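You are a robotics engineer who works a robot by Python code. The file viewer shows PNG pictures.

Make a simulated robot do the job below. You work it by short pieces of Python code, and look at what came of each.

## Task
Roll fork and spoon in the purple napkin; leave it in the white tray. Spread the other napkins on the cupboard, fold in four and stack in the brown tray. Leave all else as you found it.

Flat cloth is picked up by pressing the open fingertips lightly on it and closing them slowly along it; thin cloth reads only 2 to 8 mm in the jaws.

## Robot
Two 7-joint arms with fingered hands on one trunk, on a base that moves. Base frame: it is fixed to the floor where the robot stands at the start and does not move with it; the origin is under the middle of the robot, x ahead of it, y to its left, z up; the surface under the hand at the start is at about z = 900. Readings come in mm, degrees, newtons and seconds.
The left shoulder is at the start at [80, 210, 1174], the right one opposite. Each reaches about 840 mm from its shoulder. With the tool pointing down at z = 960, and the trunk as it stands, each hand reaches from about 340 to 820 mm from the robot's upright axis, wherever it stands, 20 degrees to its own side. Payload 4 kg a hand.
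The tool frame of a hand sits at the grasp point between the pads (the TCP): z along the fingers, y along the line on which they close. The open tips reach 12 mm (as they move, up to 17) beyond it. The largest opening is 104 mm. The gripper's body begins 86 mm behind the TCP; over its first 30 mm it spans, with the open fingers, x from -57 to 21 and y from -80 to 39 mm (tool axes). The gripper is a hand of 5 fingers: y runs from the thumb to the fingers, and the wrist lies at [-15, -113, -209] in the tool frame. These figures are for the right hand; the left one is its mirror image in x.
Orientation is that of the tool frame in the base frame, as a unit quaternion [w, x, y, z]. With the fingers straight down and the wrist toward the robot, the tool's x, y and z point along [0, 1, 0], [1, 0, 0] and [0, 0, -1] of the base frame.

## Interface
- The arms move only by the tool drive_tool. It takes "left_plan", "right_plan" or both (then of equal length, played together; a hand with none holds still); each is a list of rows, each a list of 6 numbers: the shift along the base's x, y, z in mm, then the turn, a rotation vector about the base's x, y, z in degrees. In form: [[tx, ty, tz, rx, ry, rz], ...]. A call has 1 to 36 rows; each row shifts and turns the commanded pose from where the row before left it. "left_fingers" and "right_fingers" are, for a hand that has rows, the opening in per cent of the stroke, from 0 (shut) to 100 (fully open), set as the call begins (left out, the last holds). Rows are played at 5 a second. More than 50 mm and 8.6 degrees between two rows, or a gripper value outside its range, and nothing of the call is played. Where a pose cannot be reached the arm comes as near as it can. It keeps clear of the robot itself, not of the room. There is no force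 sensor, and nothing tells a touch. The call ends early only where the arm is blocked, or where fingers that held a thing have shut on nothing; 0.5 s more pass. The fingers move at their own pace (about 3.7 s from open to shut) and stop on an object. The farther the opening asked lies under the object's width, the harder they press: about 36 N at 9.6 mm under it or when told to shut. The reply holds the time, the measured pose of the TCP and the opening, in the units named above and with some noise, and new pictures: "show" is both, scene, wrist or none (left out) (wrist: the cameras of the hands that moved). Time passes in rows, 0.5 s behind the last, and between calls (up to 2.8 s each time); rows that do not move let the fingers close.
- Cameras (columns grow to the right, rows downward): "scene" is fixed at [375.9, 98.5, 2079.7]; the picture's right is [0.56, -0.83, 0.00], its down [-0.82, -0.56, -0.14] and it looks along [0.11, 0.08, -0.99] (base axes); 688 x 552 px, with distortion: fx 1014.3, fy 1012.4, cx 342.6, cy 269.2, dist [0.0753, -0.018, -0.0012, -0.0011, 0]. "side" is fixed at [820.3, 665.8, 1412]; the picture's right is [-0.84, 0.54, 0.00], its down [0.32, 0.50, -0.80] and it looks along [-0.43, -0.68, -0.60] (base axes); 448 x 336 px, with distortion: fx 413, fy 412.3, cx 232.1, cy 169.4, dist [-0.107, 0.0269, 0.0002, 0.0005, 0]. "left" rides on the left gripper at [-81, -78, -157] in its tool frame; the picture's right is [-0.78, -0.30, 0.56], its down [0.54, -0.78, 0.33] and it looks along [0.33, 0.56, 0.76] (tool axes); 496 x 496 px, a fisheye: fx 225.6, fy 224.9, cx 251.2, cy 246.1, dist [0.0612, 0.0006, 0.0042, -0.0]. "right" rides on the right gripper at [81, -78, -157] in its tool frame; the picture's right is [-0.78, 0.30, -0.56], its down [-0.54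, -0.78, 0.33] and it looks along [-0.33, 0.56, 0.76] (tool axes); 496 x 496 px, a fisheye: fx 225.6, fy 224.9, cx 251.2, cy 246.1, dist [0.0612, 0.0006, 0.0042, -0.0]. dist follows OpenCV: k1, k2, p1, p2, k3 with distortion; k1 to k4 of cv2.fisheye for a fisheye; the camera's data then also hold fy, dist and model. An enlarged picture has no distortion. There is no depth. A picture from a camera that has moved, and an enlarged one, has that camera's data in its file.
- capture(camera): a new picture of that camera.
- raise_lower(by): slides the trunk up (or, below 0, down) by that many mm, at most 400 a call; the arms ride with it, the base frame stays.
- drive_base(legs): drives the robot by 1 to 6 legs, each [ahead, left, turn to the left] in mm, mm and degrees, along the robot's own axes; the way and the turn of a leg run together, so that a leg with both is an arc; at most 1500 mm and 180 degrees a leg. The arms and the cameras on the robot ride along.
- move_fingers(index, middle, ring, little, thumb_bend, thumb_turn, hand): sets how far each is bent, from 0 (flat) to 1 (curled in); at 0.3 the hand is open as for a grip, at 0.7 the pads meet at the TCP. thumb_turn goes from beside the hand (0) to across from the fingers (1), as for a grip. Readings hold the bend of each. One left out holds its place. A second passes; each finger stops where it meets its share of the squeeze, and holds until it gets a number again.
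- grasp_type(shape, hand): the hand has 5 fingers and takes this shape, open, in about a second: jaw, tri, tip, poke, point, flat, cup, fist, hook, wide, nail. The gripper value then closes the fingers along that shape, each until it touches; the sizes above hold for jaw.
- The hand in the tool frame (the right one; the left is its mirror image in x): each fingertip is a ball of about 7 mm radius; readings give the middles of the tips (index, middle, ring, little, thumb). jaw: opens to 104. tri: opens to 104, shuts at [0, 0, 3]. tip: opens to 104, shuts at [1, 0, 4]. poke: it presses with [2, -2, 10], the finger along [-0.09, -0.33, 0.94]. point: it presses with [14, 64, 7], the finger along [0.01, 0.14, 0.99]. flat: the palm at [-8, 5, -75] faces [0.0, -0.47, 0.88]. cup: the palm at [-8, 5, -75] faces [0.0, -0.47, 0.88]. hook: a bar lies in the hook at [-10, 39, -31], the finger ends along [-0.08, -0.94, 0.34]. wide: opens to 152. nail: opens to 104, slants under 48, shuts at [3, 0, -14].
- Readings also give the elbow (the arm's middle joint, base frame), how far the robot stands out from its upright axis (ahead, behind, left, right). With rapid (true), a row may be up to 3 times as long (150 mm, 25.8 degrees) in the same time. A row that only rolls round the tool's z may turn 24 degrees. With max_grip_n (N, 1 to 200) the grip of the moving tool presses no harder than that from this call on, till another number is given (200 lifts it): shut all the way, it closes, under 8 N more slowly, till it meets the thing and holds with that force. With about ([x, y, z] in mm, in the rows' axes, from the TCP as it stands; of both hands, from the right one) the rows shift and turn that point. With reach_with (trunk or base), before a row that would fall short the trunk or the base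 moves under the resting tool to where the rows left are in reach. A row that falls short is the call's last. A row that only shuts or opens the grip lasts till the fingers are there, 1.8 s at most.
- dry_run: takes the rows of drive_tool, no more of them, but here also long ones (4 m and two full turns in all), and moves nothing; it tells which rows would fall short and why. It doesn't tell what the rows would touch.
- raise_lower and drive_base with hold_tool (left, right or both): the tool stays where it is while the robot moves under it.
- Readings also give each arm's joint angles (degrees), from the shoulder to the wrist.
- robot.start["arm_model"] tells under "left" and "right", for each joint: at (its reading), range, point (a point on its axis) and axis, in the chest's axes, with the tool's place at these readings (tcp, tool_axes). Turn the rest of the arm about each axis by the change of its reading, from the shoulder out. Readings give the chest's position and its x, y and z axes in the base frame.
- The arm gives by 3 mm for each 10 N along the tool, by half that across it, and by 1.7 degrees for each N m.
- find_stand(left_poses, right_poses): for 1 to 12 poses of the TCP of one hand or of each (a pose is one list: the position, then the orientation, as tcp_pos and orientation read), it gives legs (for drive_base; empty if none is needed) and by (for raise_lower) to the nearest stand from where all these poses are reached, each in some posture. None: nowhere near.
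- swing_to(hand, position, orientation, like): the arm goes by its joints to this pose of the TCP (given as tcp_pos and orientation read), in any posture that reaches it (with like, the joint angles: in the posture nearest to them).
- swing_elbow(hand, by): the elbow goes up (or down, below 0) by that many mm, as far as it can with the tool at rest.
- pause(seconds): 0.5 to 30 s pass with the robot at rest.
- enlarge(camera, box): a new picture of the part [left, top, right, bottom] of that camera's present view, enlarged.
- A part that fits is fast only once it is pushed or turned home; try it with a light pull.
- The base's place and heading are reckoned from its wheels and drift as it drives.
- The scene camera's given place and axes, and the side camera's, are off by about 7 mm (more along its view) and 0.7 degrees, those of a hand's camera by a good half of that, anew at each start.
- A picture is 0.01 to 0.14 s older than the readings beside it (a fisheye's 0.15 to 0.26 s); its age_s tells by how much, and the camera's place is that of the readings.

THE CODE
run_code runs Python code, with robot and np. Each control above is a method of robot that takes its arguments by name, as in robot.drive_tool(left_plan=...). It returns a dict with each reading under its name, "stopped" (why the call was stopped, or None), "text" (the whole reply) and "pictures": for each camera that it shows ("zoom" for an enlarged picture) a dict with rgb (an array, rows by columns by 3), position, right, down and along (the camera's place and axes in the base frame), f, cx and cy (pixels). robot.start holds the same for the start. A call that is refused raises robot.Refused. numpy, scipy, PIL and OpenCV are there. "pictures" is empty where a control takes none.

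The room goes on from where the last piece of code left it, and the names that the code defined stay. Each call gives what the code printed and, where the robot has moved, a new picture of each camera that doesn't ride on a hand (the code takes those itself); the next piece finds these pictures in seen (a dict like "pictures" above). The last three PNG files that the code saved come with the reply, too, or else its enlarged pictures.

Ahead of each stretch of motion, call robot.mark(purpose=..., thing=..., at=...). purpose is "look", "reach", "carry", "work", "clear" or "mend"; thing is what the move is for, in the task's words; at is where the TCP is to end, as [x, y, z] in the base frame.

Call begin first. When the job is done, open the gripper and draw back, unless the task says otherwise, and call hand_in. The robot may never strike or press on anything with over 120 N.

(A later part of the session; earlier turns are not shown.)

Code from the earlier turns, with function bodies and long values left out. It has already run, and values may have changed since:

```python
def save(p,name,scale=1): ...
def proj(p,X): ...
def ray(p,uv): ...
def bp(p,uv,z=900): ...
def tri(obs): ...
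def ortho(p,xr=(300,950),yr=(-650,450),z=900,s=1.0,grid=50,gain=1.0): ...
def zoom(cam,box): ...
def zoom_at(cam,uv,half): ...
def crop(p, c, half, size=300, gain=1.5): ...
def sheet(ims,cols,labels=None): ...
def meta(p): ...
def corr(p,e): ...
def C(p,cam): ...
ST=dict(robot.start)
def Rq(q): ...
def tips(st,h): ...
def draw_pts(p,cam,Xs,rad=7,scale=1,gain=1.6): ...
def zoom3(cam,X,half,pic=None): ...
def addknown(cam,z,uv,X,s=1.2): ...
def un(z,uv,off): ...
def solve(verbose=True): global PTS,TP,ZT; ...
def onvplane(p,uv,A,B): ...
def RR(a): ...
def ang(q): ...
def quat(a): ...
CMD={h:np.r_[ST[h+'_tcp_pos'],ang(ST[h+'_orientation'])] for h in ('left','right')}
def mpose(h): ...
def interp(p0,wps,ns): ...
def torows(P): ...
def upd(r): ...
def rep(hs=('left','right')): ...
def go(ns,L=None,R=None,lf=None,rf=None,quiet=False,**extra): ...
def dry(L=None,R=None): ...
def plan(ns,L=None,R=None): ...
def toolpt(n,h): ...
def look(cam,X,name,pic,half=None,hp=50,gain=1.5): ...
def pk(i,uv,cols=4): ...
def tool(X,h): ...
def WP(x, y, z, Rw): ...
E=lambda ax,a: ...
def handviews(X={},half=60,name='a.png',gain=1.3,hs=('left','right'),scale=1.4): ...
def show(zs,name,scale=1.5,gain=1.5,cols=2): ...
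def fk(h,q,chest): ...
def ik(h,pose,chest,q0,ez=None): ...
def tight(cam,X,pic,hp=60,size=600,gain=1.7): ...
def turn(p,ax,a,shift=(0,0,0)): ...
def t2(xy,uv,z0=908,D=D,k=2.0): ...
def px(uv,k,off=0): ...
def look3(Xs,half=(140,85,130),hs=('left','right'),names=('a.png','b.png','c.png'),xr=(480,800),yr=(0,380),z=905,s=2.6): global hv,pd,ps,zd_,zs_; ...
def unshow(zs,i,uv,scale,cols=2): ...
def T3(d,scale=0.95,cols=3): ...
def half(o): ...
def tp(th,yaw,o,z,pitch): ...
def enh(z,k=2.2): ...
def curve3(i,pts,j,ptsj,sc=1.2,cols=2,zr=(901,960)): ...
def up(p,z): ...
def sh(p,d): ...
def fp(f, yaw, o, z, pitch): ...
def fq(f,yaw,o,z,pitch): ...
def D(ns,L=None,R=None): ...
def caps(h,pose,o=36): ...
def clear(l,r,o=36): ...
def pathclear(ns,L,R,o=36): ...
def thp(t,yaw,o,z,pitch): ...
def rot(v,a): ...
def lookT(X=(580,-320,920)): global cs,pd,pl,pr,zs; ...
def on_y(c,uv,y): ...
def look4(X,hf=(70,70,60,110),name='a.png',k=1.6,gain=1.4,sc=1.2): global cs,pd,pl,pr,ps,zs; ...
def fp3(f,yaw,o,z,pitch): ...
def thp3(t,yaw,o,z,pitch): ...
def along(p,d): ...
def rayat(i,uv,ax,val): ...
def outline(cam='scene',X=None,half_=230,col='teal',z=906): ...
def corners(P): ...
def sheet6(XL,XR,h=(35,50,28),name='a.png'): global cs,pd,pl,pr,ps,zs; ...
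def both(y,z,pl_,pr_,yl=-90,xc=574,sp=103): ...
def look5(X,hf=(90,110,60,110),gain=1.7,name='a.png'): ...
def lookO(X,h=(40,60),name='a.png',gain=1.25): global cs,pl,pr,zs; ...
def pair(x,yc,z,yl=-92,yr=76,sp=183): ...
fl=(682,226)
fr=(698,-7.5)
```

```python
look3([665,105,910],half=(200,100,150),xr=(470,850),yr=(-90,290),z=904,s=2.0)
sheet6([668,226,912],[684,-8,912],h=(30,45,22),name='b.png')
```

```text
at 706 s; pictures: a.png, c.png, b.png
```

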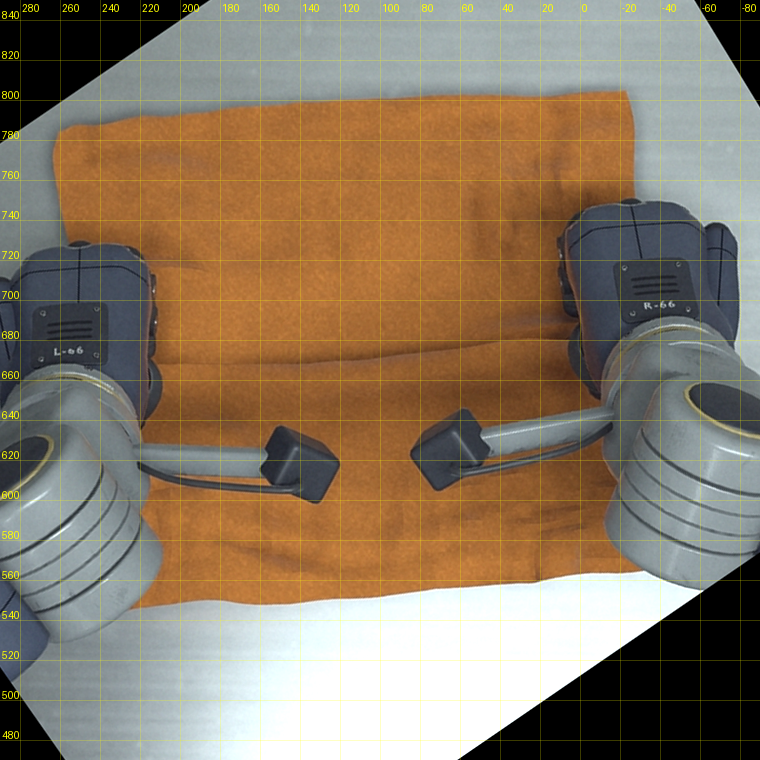

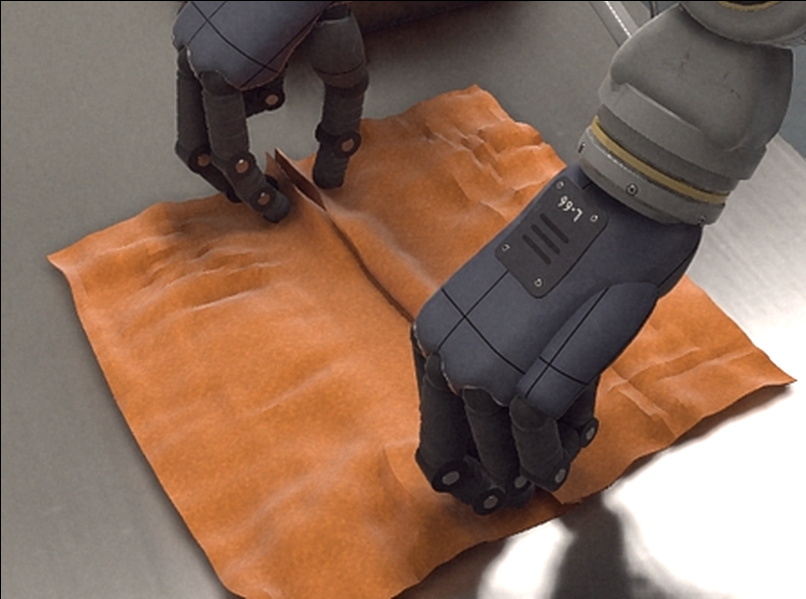

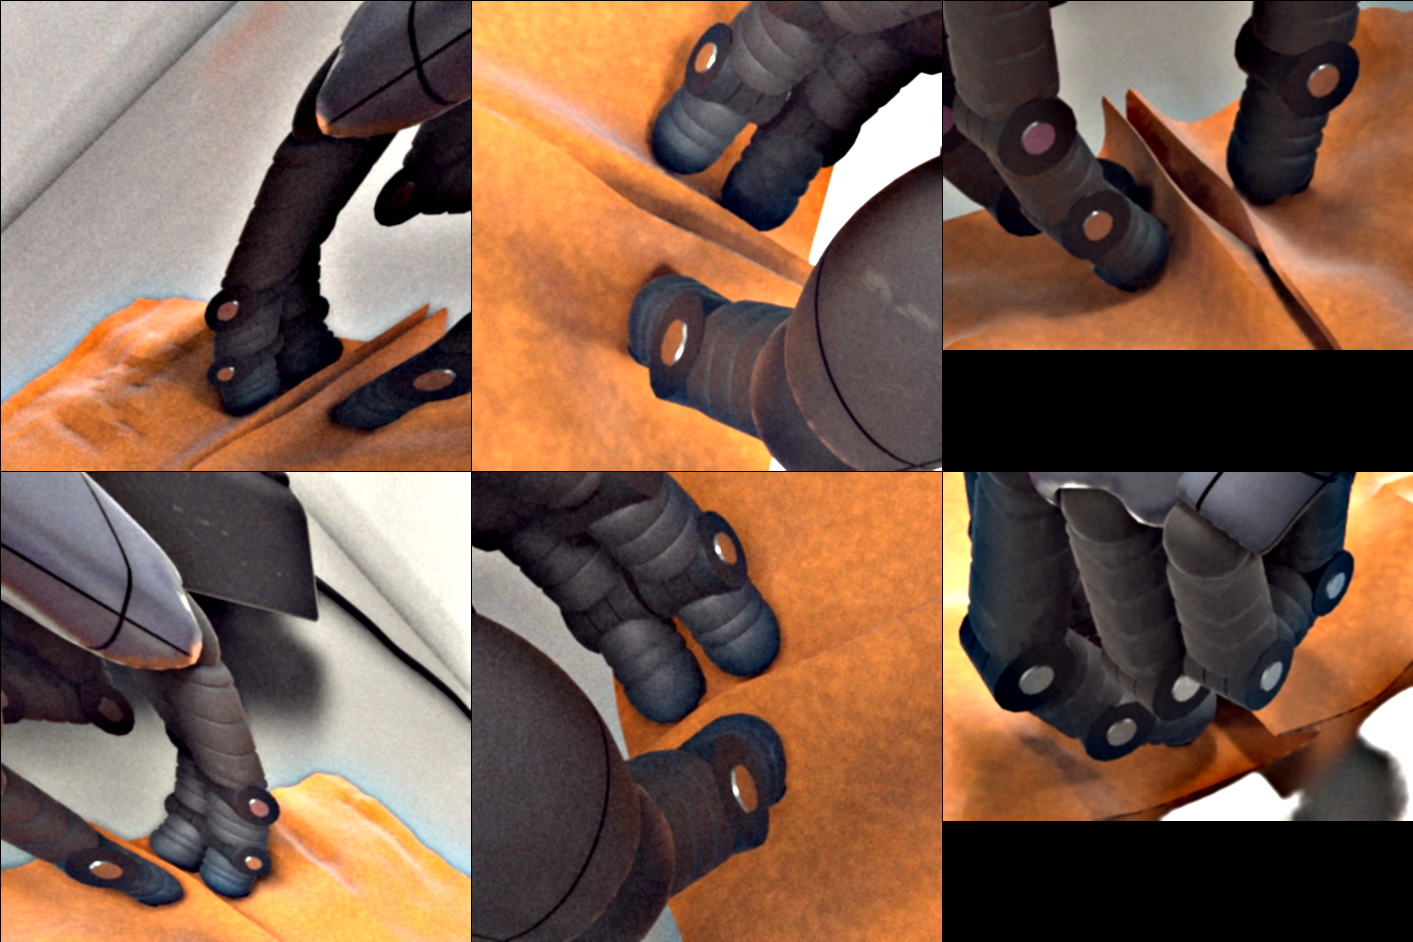

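```python
robot.mark(purpose='mend',thing='orange napkin',at=[650,224,910])
fl=(679,225.5)
R=[fq(fr,4,6,909.8,-0.5),fq(fr,4,2,909.8,-0.3),fq(fr,4,2,909.8,-0.3)]
L=[[667,224.6,919,4,1,0],fq(fl,4,23,917,0),fq(fl,4,23,910.0,0.6)]
go([1],L[:1],R[:1],rf=0,quiet=True)
go([3,2],L[1:],R[1:],lf=23)
print(tips(ST,'left').round(1)[[0,1,4]]); print(tips(ST,'right').round(1)[[0,1,4]])
sheet6([662,226,910],[688,-8,912],h=(30,45,22),name='b.png')
```

```text
left pose [660.5 223.7 912.5   4.1   0.2   0. ] err [ 0.9 -0.4  2.5  0.1 -0.4  0. ] w 24.4 bend [0.61, 0.61, 0.95, 0.96, 0.61, 1.0] 
   J [61.8, 68.4, -103.8, 105.8, 32.9, -62.9, 62.2] elbow [360.0, 465.0, 1148.0]
right pose [688.7  -7.7 913.2   4.1  -0.9   0. ] err [-0.8  0.4  3.4  0.1 -0.6  0. ] w 0.0 bend [0.7, 0.7, 1.0, 1.0, 0.7, 1.0] 
   J [19.7, 60.3, -88.4, 89.5, 25.3, -75.7, 69.0] elbow [481.0, -318.0, 1105.0]
t 708.4 stopped None chest [164.4, 0.1, 1254.1]
[[679.6 217.4 908.9]
 [678.7 233.7 908.7]
 [640.  222.  909.1]]
[[690.5   2.1 908.7]
 [692.7 -15.4 908.3]
 [680.2  -9.2 908.4]]
at 708 s; pictures: scene, side, b.png
```

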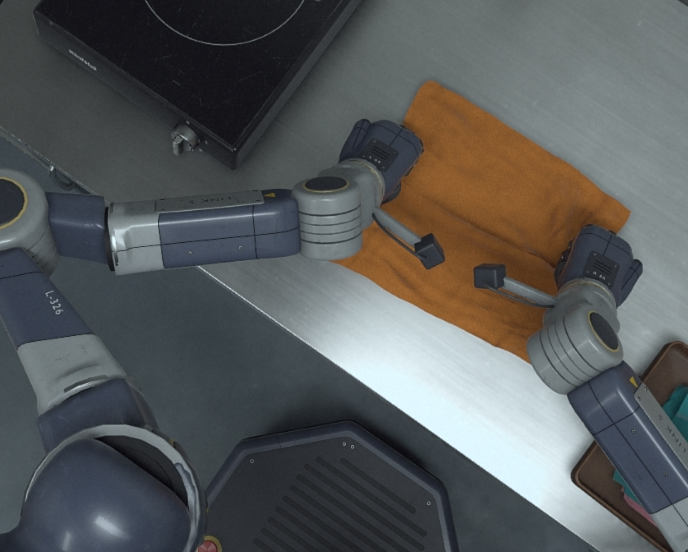

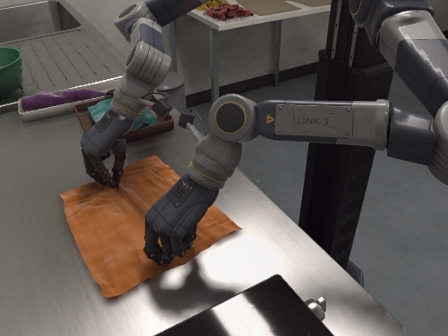

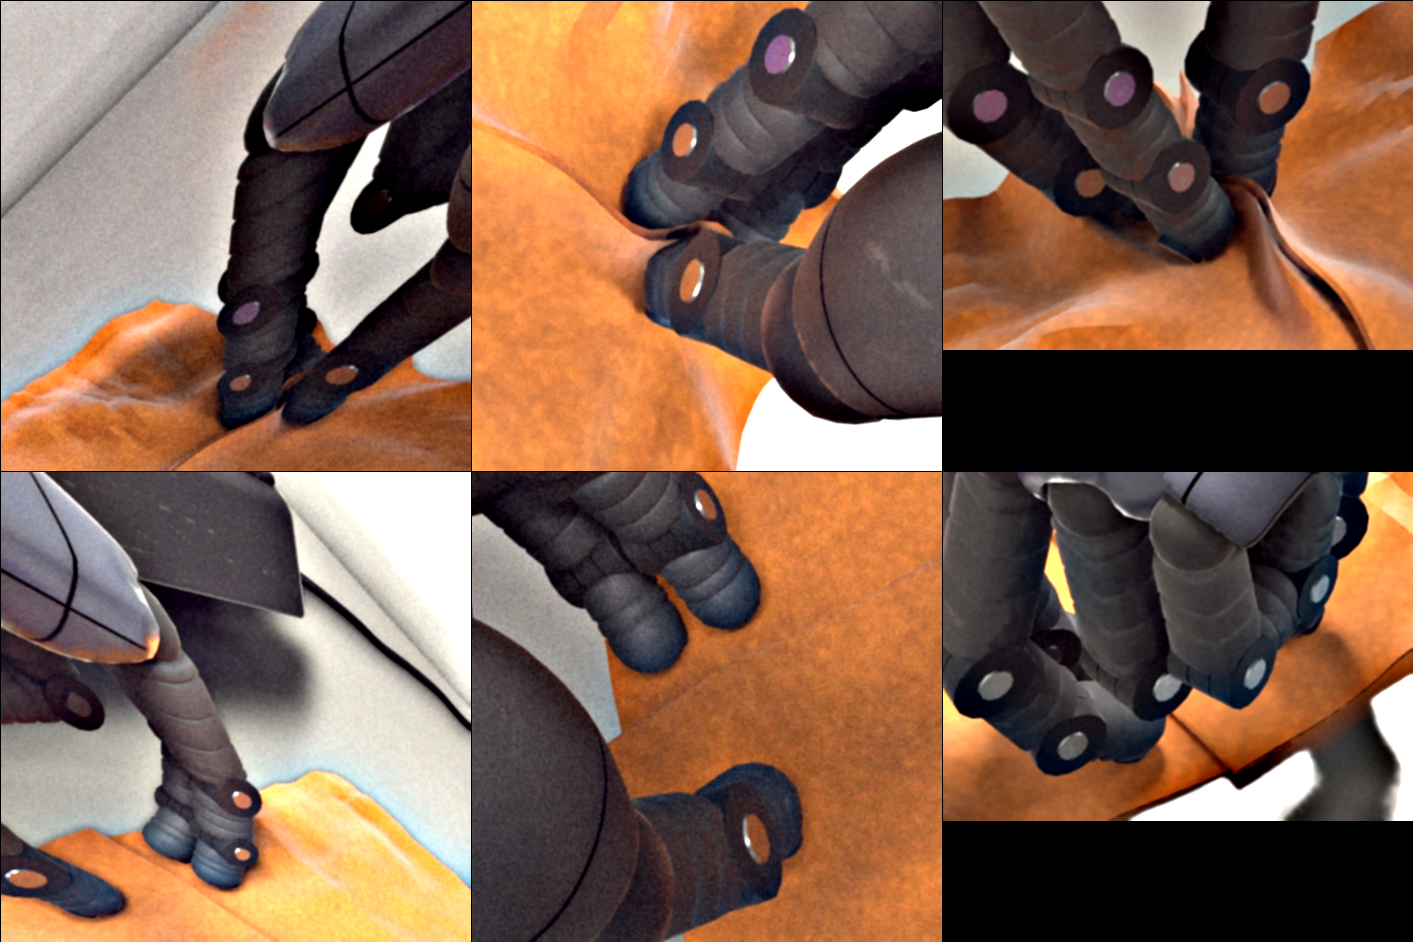

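```python
tl=(640,222.5)
Rh=[689,-7.8,911.5,4,-0.3,0]
go([3],[tp(tl,4,10,909.8,1.2)],[Rh],lf=10,max_grip_n=8,quiet=True)
go([2,2],[tp(tl,4,1,909.8,1.0)]*2,[Rh,Rh],lf=0)
print(tips(ST,'left').round(1)[[0,1,4]]); print(tips(ST,'right').round(1)[[0,1,4]])
look3([665,105,910],half=(200,100,150),xr=(470,850),yr=(-90,290),z=904,s=2.0)
sheet6([650,224,910],[688,-8,912],h=(30,45,22),name='b.png')
```

```text
left pose [649.3 221.8 911.7   4.1   0.6  -0.1] err [ 1.3 -1.3  1.9  0.1 -0.4 -0.1] w 4.4 bend [0.7, 0.7, 1.0, 1.0, 0.72, 1.0] 
   J [62.9, 68.0, -104.5, 107.9, 32.5, -64.0, 62.6] elbow [354.0, 467.0, 1146.0]
right pose [688.5  -7.6 913.2   4.1  -0.9   0. ] err [-0.5  0.2  1.7  0.1 -0.6  0. ] w 0.0 bend [0.7, 0.7, 1.0, 1.0, 0.7, 1.0] 
   J [19.6, 60.4, -88.4, 89.6, 25.3, -75.9, 69.0] elbow [481.0, -318.0, 1105.0]
t 710.9 stopped None chest [164.8, 0.1, 1254.0]
[[657.1 213.7 907.8]
 [656.8 229.9 908.6]
 [645.1 220.6 911.2]]
[[690.3   2.2 908.7]
 [692.5 -15.3 908.3]
 [680.   -9.1 908.4]]
at 711 s; pictures: scene, side, a.png, c.png, b.png
```

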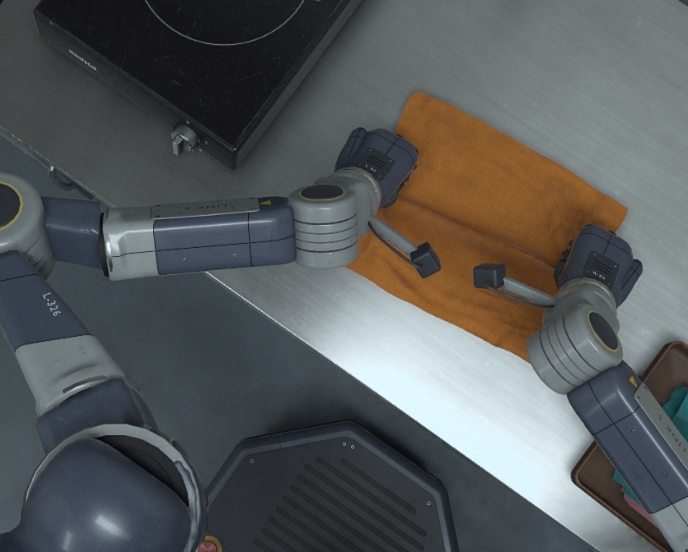

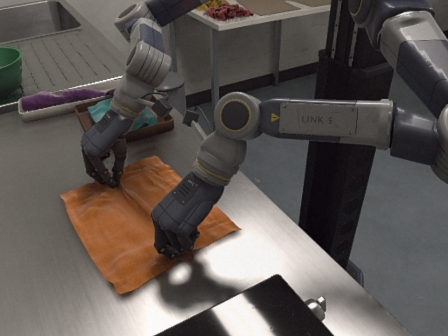

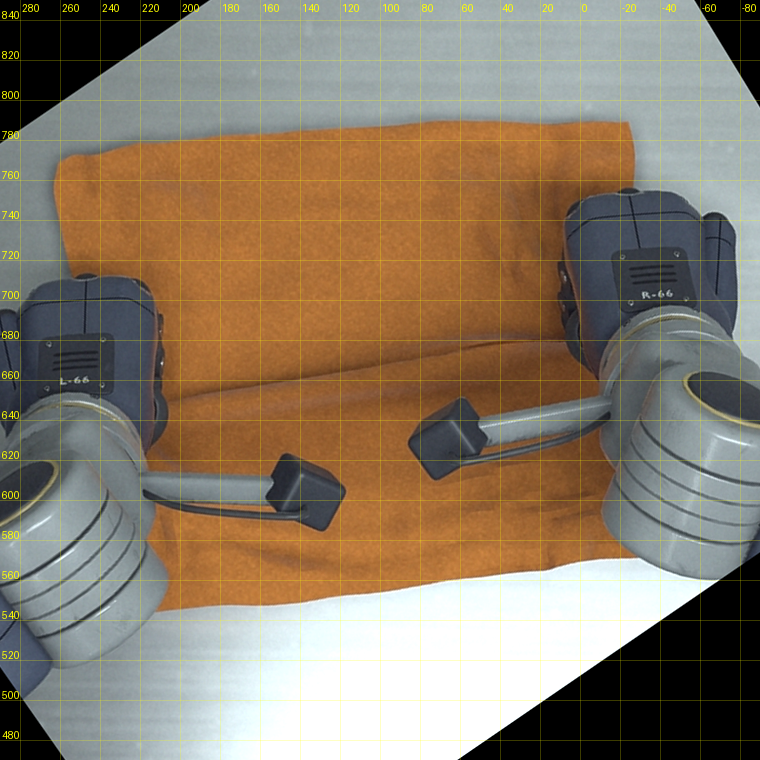

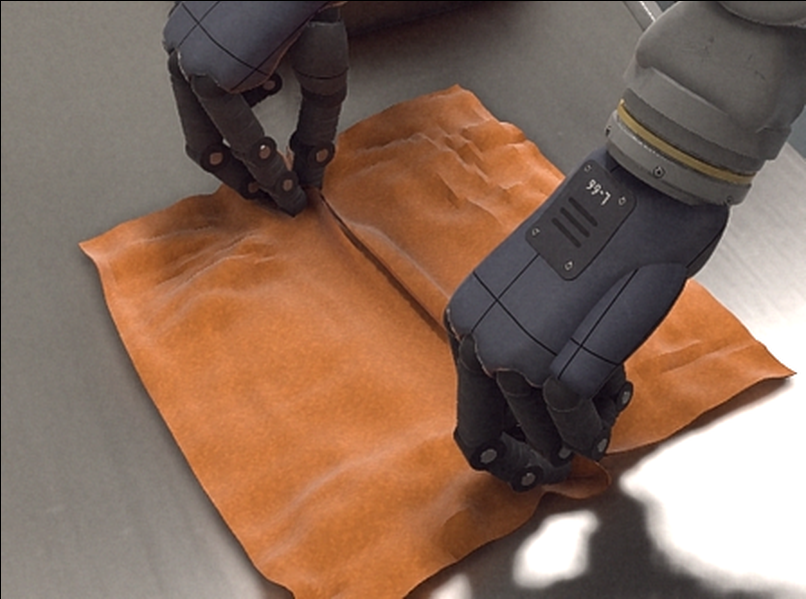

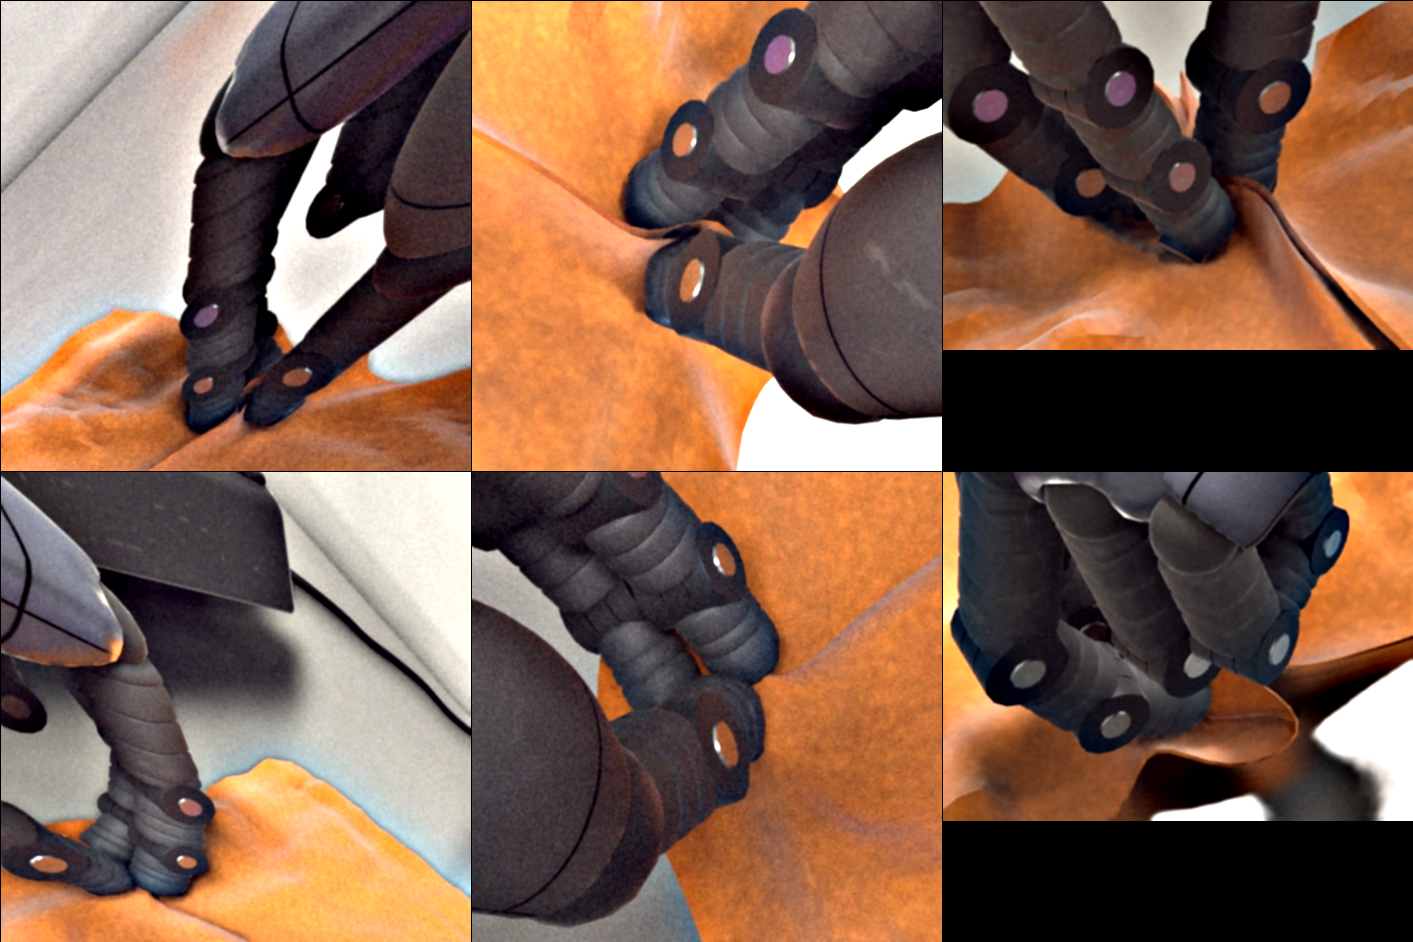

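```python
robot.mark(purpose='work',thing='orange napkin',at=[650,222,935])
try:
    go([4],[[651,222,935,6,0,0]],[[686,-7,935,6,0,0]])
except Exception as e: print(e)
look3([665,105,915],half=(200,100,150),xr=(470,850),yr=(-90,290),z=904,s=2.0)
sheet6([650,224,920],[686,-8,925],h=(30,45,25),name='b.png')
```

```text
left pose [651.8 221.6 934.2   6.    0.   -0.2] err [ 0.8 -0.4 -0.8  0.   0.  -0.2] w 4.1 bend [0.71, 0.7, 1.0, 1.0, 0.72, 1.0] 
   J [62.1, 70.3, -101.9, 110.1, 34.3, -67.5, 64.8] elbow [360.0, 469.0, 1157.0]
right pose [686.2  -6.6 934.1   5.9  -0.4   0.1] err [ 0.2  0.4 -0.9 -0.1 -0.4  0.1] w 0.0 bend [0.7, 0.7, 1.0, 1.0, 0.7, 1.0] 
   J [20.0, 62.4, -86.5, 91.9, 28.3, -77.8, 66.6] elbow [484.0, -321.0, 1114.0]
t 712.1 stopped None chest [166.3, 0.3, 1254.0]
at 712 s; pictures: scene, side, a.png, c.png, b.png
```

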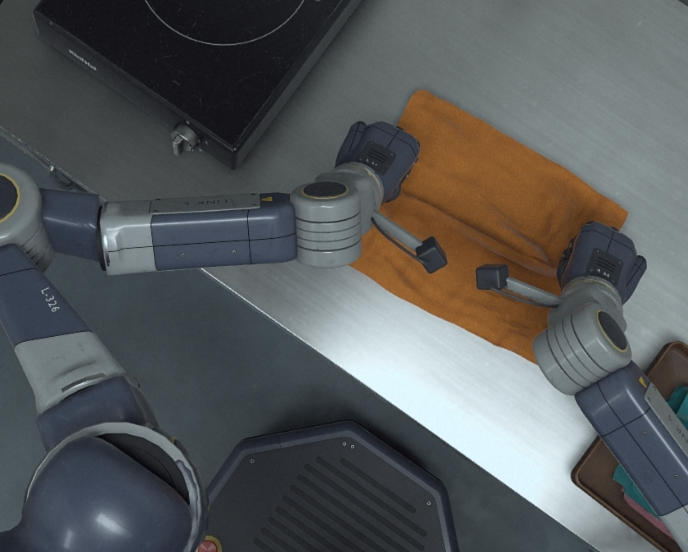

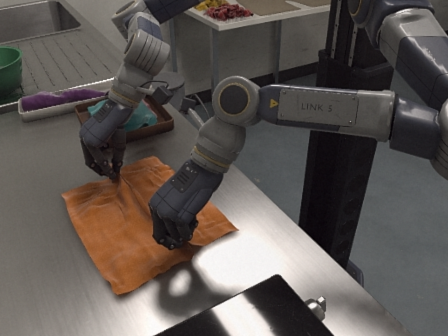

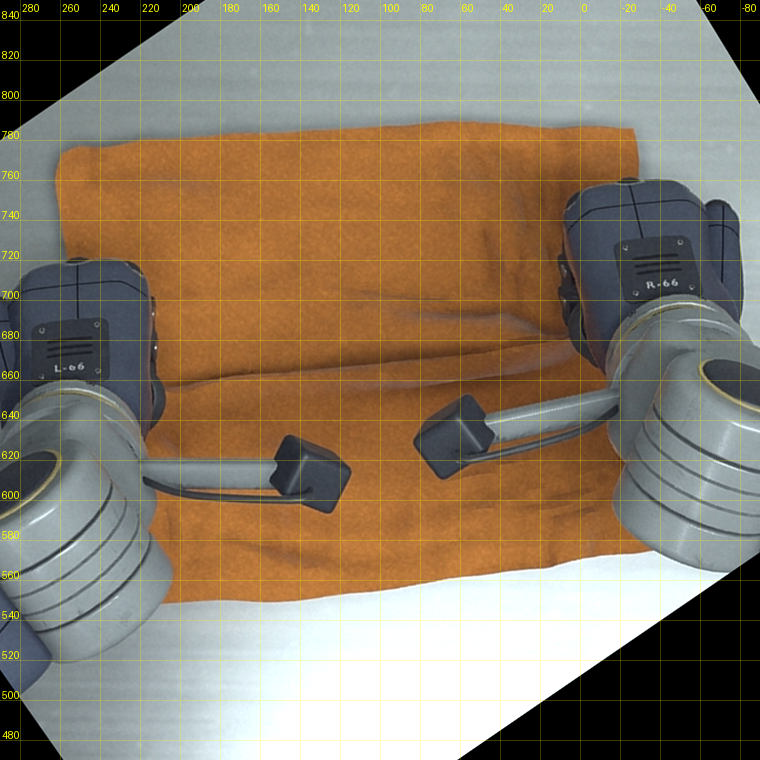

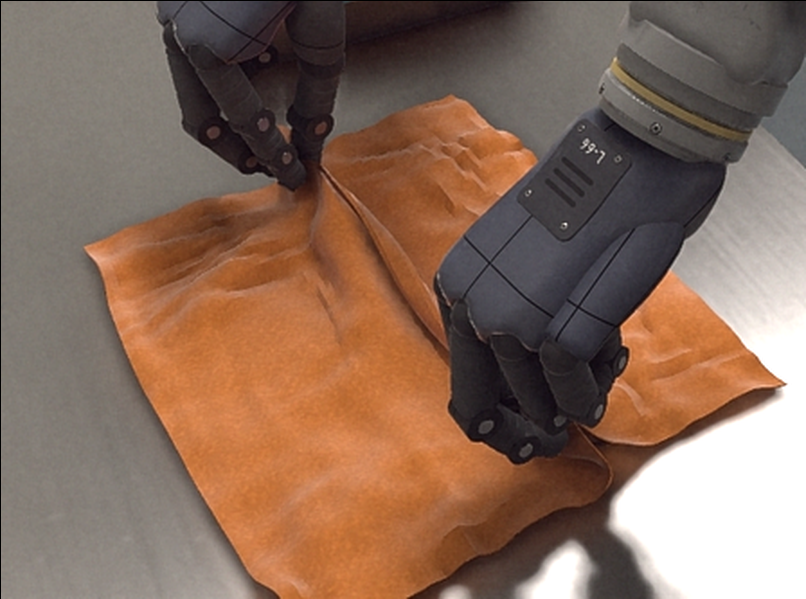

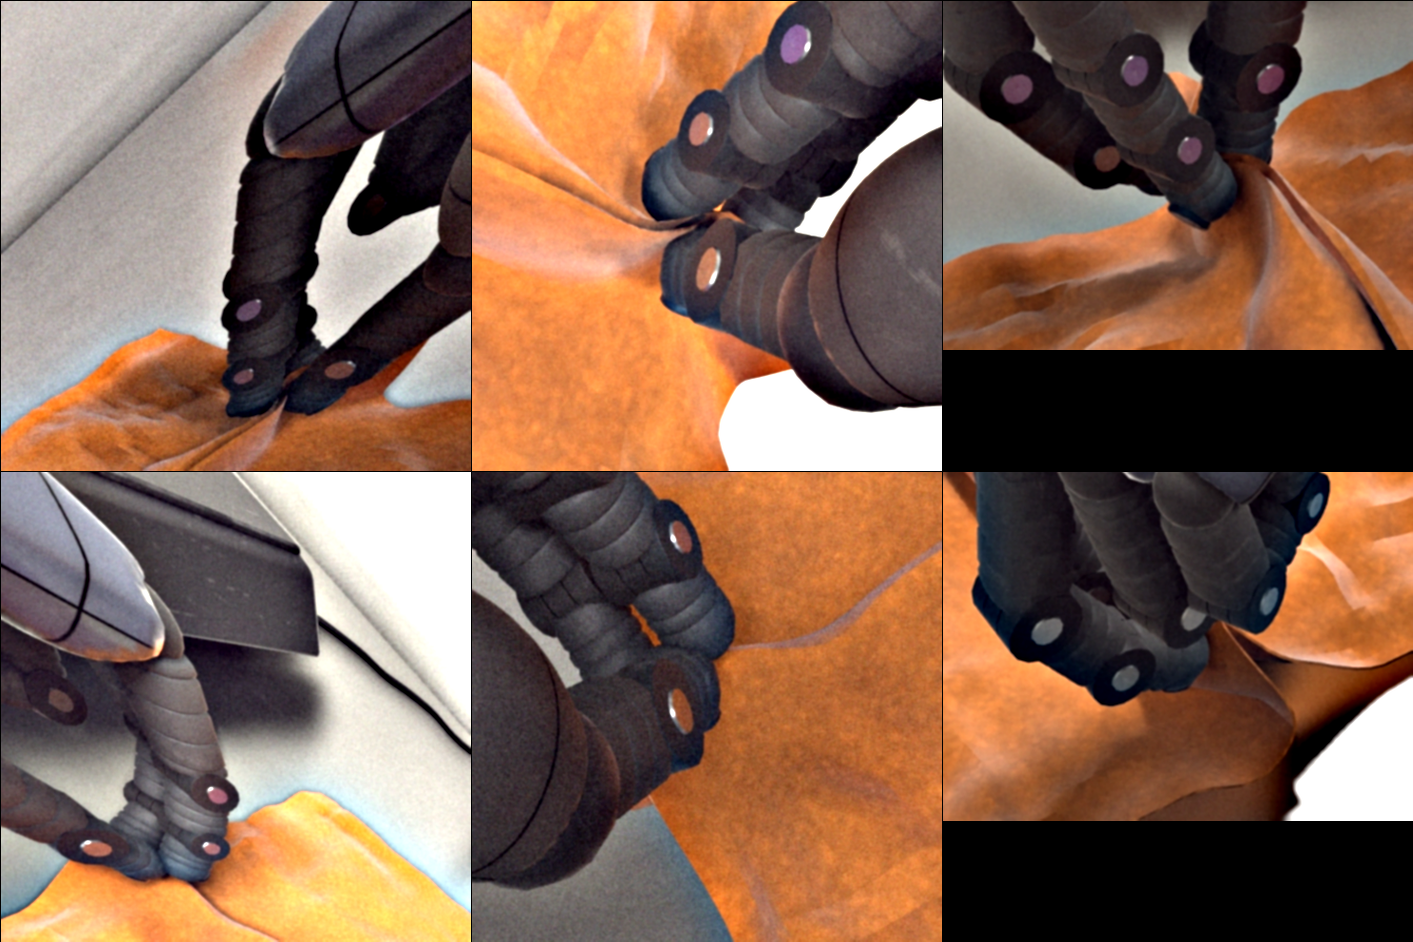

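```python
robot.mark(purpose='mend',thing='orange napkin',at=[590,222,915])
go([2],[[652,222,925,4,-2,0]],quiet=True)
L=[[645,222,932,4,-8,0],thp3((604,219),4,36,918,-14),thp3((604,219),4,36,906.3,-14)]
go([3,3,2],L,lf=36,quiet=True)
go([7],[thp3((556,214),4,36,906.3,-12)])
print(tips(ST,'left').round(1)[[0,1,4]])
look3([655,105,910],half=(200,100,150),xr=(470,850),yr=(-90,290),z=904,s=2.0)
```

```text
left pose [582.7 215.1 918.5   4.  -12.3  -0. ] err [ 2.  -0.6  2.5 -0.  -0.3 -0. ] w 37.7 bend [0.56, 0.56, 0.95, 0.96, 0.56, 1.0] 
   J [80.9, 61.0, -123.3, 125.7, -0.2, -63.6, 74.5] elbow [269.9, 476.0, 1118.0]
t 717.1 stopped None chest [165.2, -0.1, 1253.8]
[[608.7 207.5 919.2]
 [608.7 225.4 919.7]
 [557.5 213.4 910.4]]
at 717 s; pictures: scene, side, a.png, b.png, c.png
```

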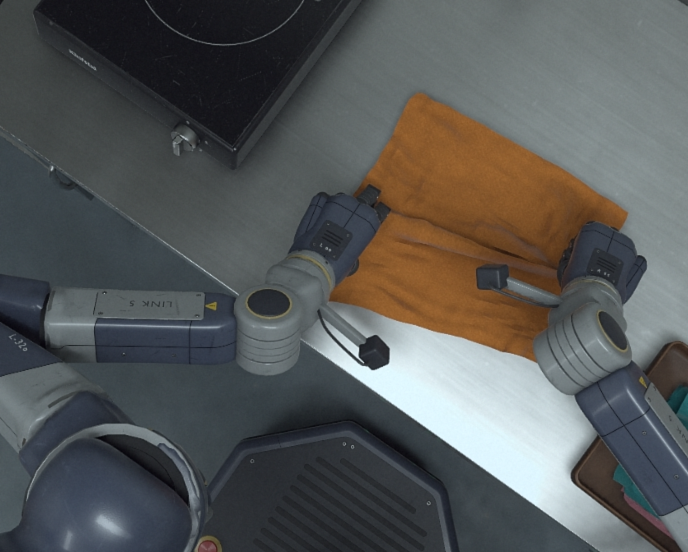

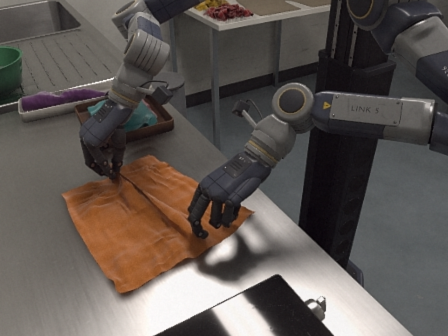

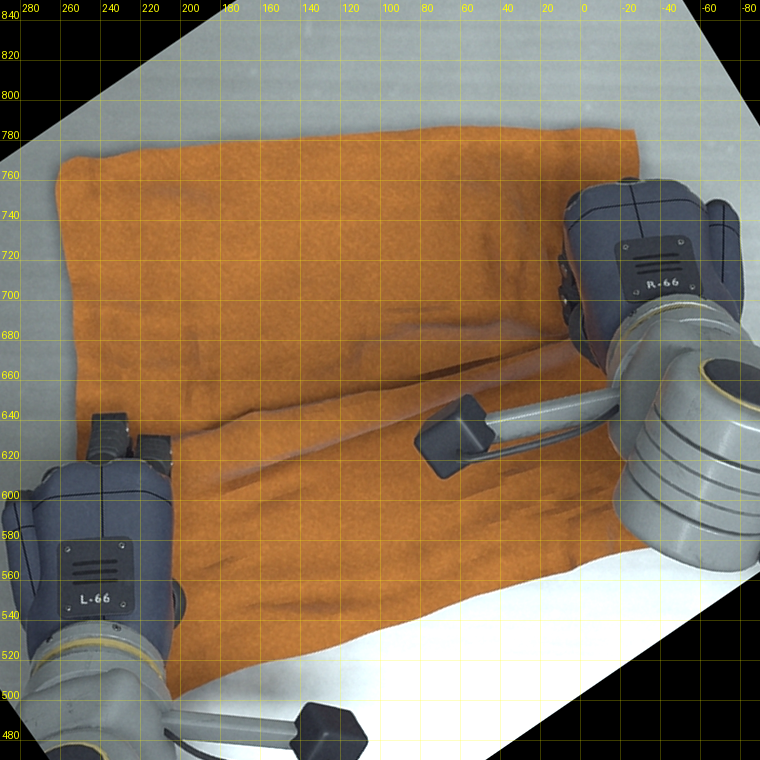

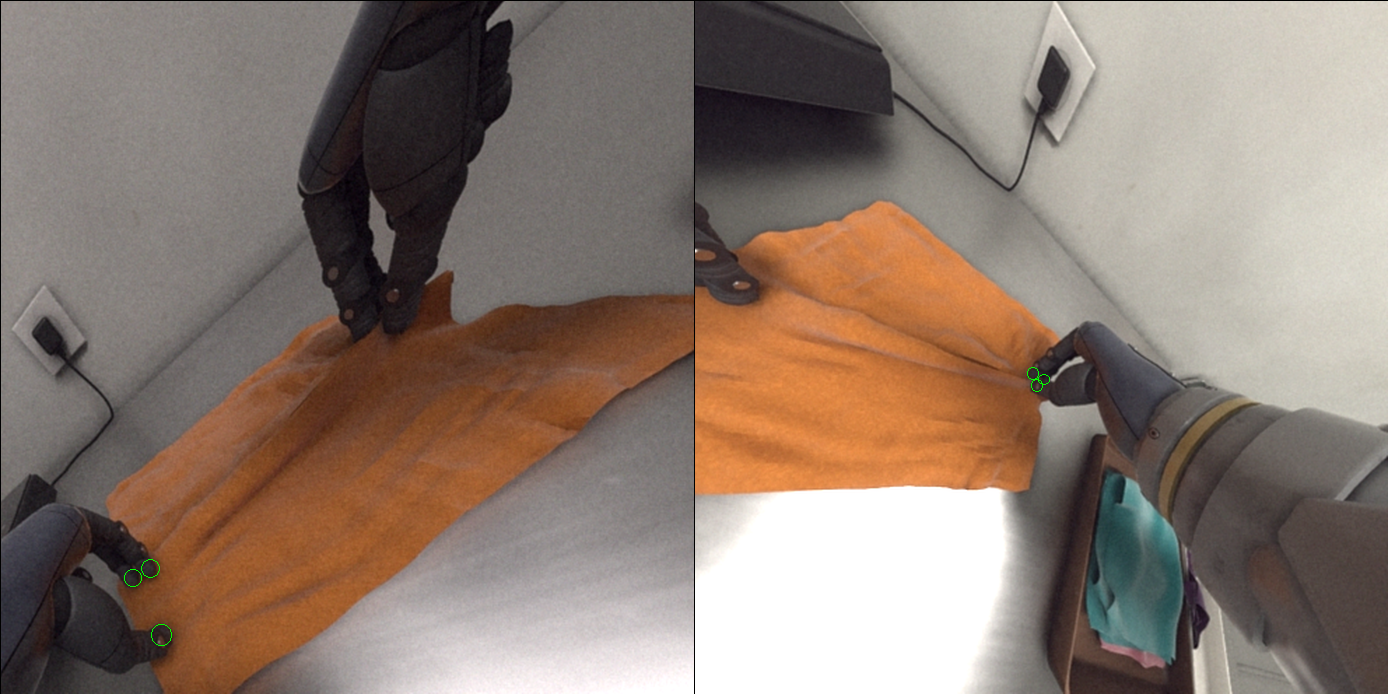

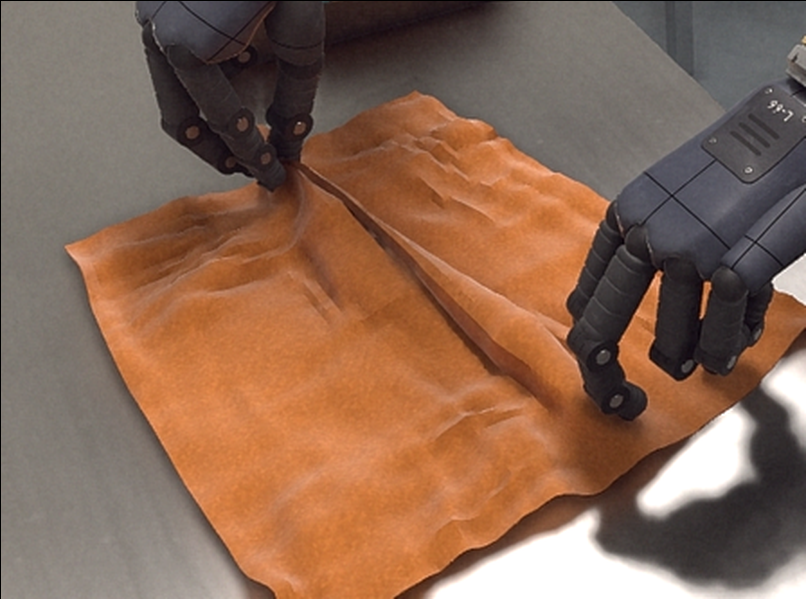

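```python
Lh=[634,223,908.8,8,-0.8,0]
robot.mark(purpose='reach',thing='orange napkin',at=Lh[:3])
go([2,4,3],[[584,216,937,5,-10,0],up(Lh,932),Lh],lf=30)
print(tips(ST,'left').round(1)[[0,1,4]])
look3([655,105,910],half=(200,100,150),xr=(470,850),yr=(-90,290),z=904,s=2.0)
sheet6([634,222,908],[686,-8,925],h=(30,55,25),name='b.png')
```

```text
left pose [635.1 221.9 912.1   7.9  -1.1  -0.1] err [ 1.1 -1.1  3.3 -0.1 -0.3 -0.1] w 33.7 bend [0.58, 0.58, 0.95, 0.97, 0.56, 1.0] 
   J [65.6, 63.7, -105.2, 111.7, 25.6, -68.5, 66.2] elbow [338.0, 464.0, 1126.0]
t 719.6 stopped None chest [164.4, -0.3, 1253.9]
[[657.9 216.  908. ]
 [656.5 233.6 908.8]
 [610.9 220.  909.5]]
at 720 s; pictures: scene, side, a.png, c.png, b.png
```

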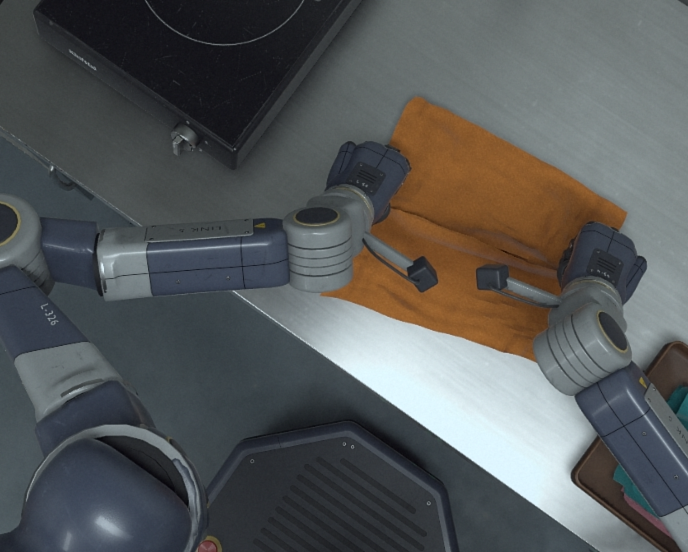

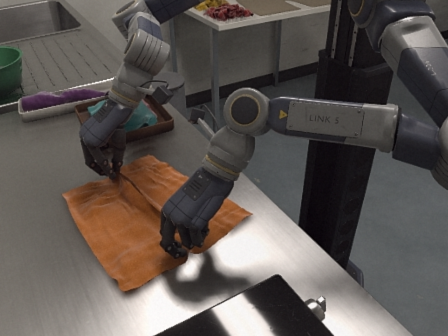

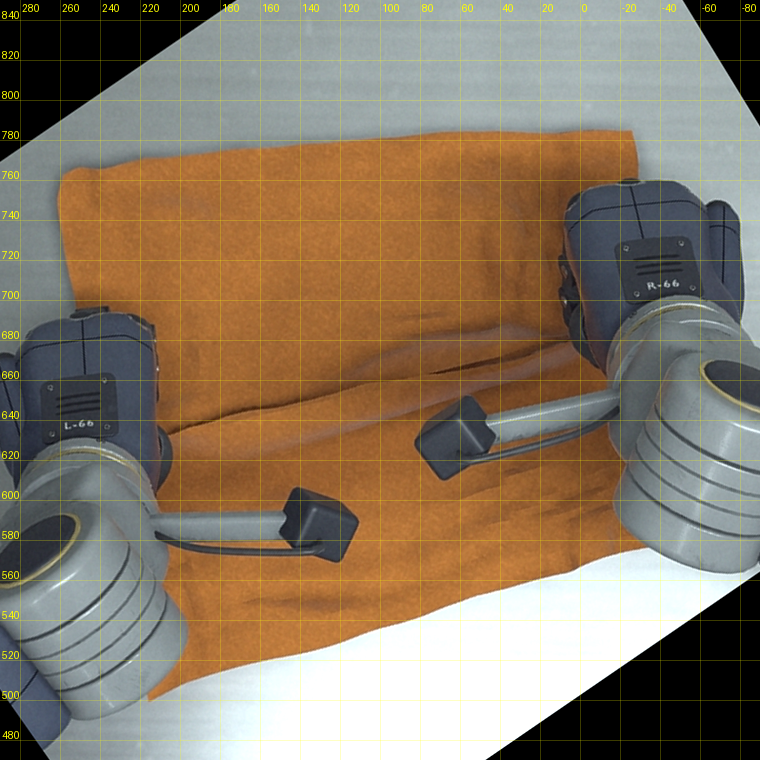

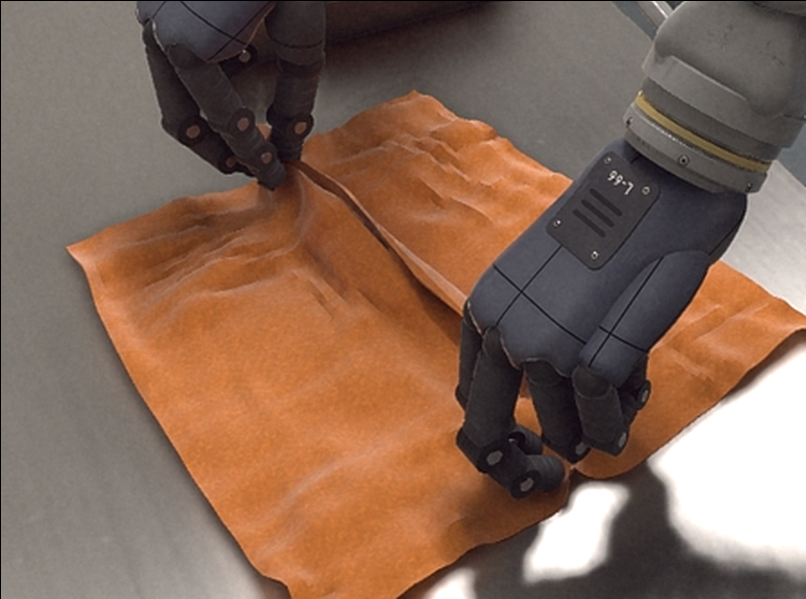

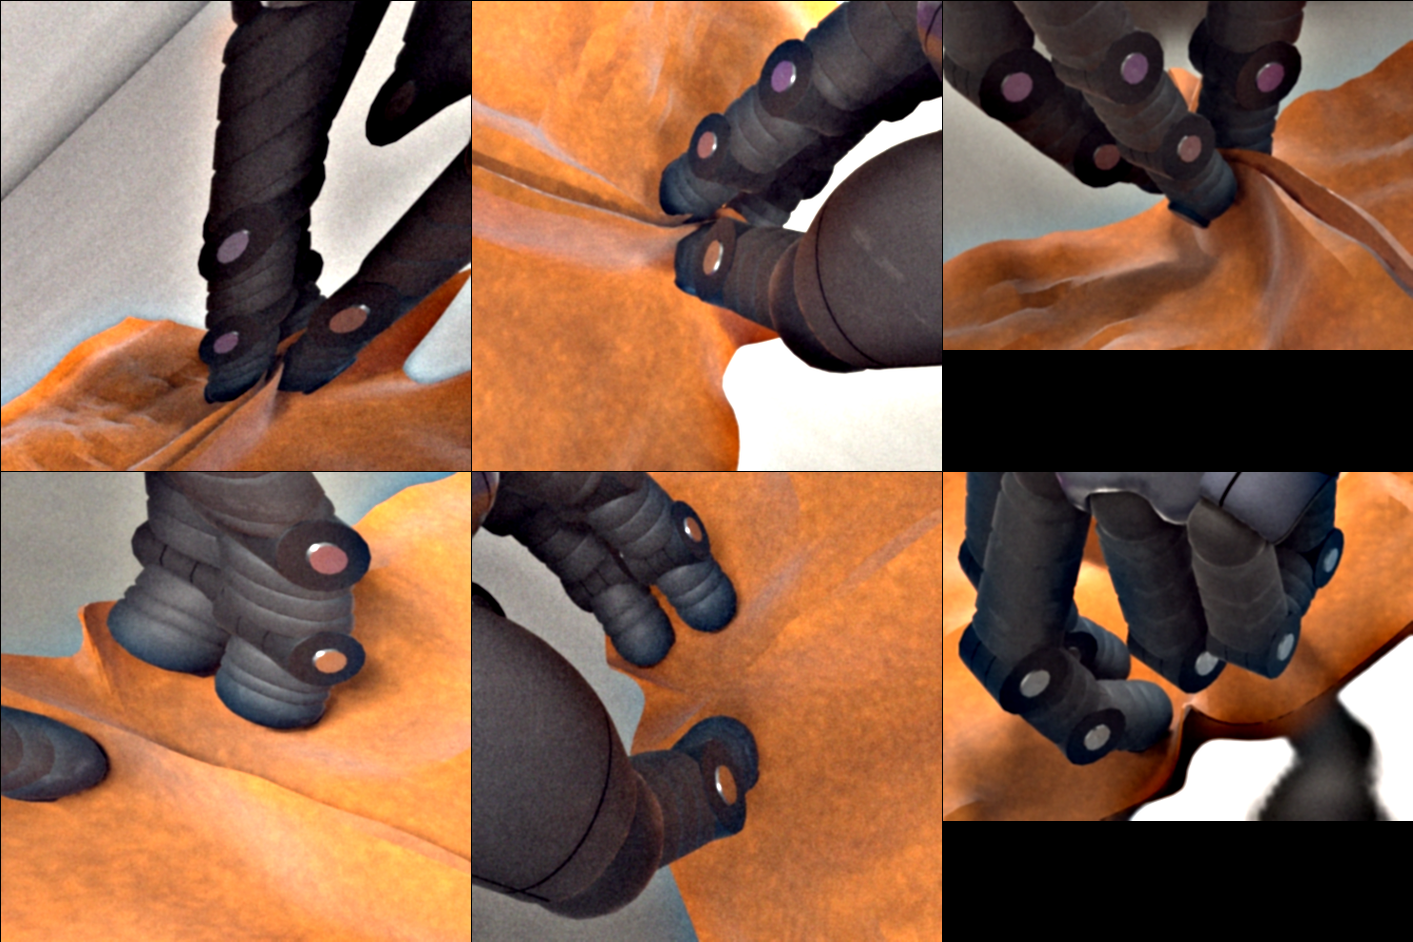

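```python
robot.mark(purpose='work',thing='orange napkin',at=Lh[:3])
Lc=[634,223,908.6,8,-1.3,0]
try:
    go([7],[Lc],lf=0)
except Exception as e: print(e)
print(tips(ST,'left').round(1)[[0,1,4]])
look3([655,105,910],half=(200,100,150),xr=(470,850),yr=(-90,290),z=904,s=2.0)
sheet6([634,222,908],[686,-8,925],h=(30,45,25),name='b.png')
```

```text
left pose [636.2 222.4 911.1   7.9  -1.5  -0.3] err [ 2.2 -0.6  2.5 -0.1 -0.2 -0.3] w 9.6 bend [0.7, 0.7, 1.0, 1.0, 0.66, 1.0] 
   J [65.9, 63.5, -105.5, 111.8, 24.9, -68.1, 66.5] elbow [337.0, 464.0, 1125.0]
t 722.2 stopped None chest [165.3, 0.0, 1253.7]
[[645.3 215.1 908.2]
 [643.9 232.8 909.3]
 [630.4 220.3 909.2]]
at 722 s; pictures: scene, side, a.png, c.png, b.png
```

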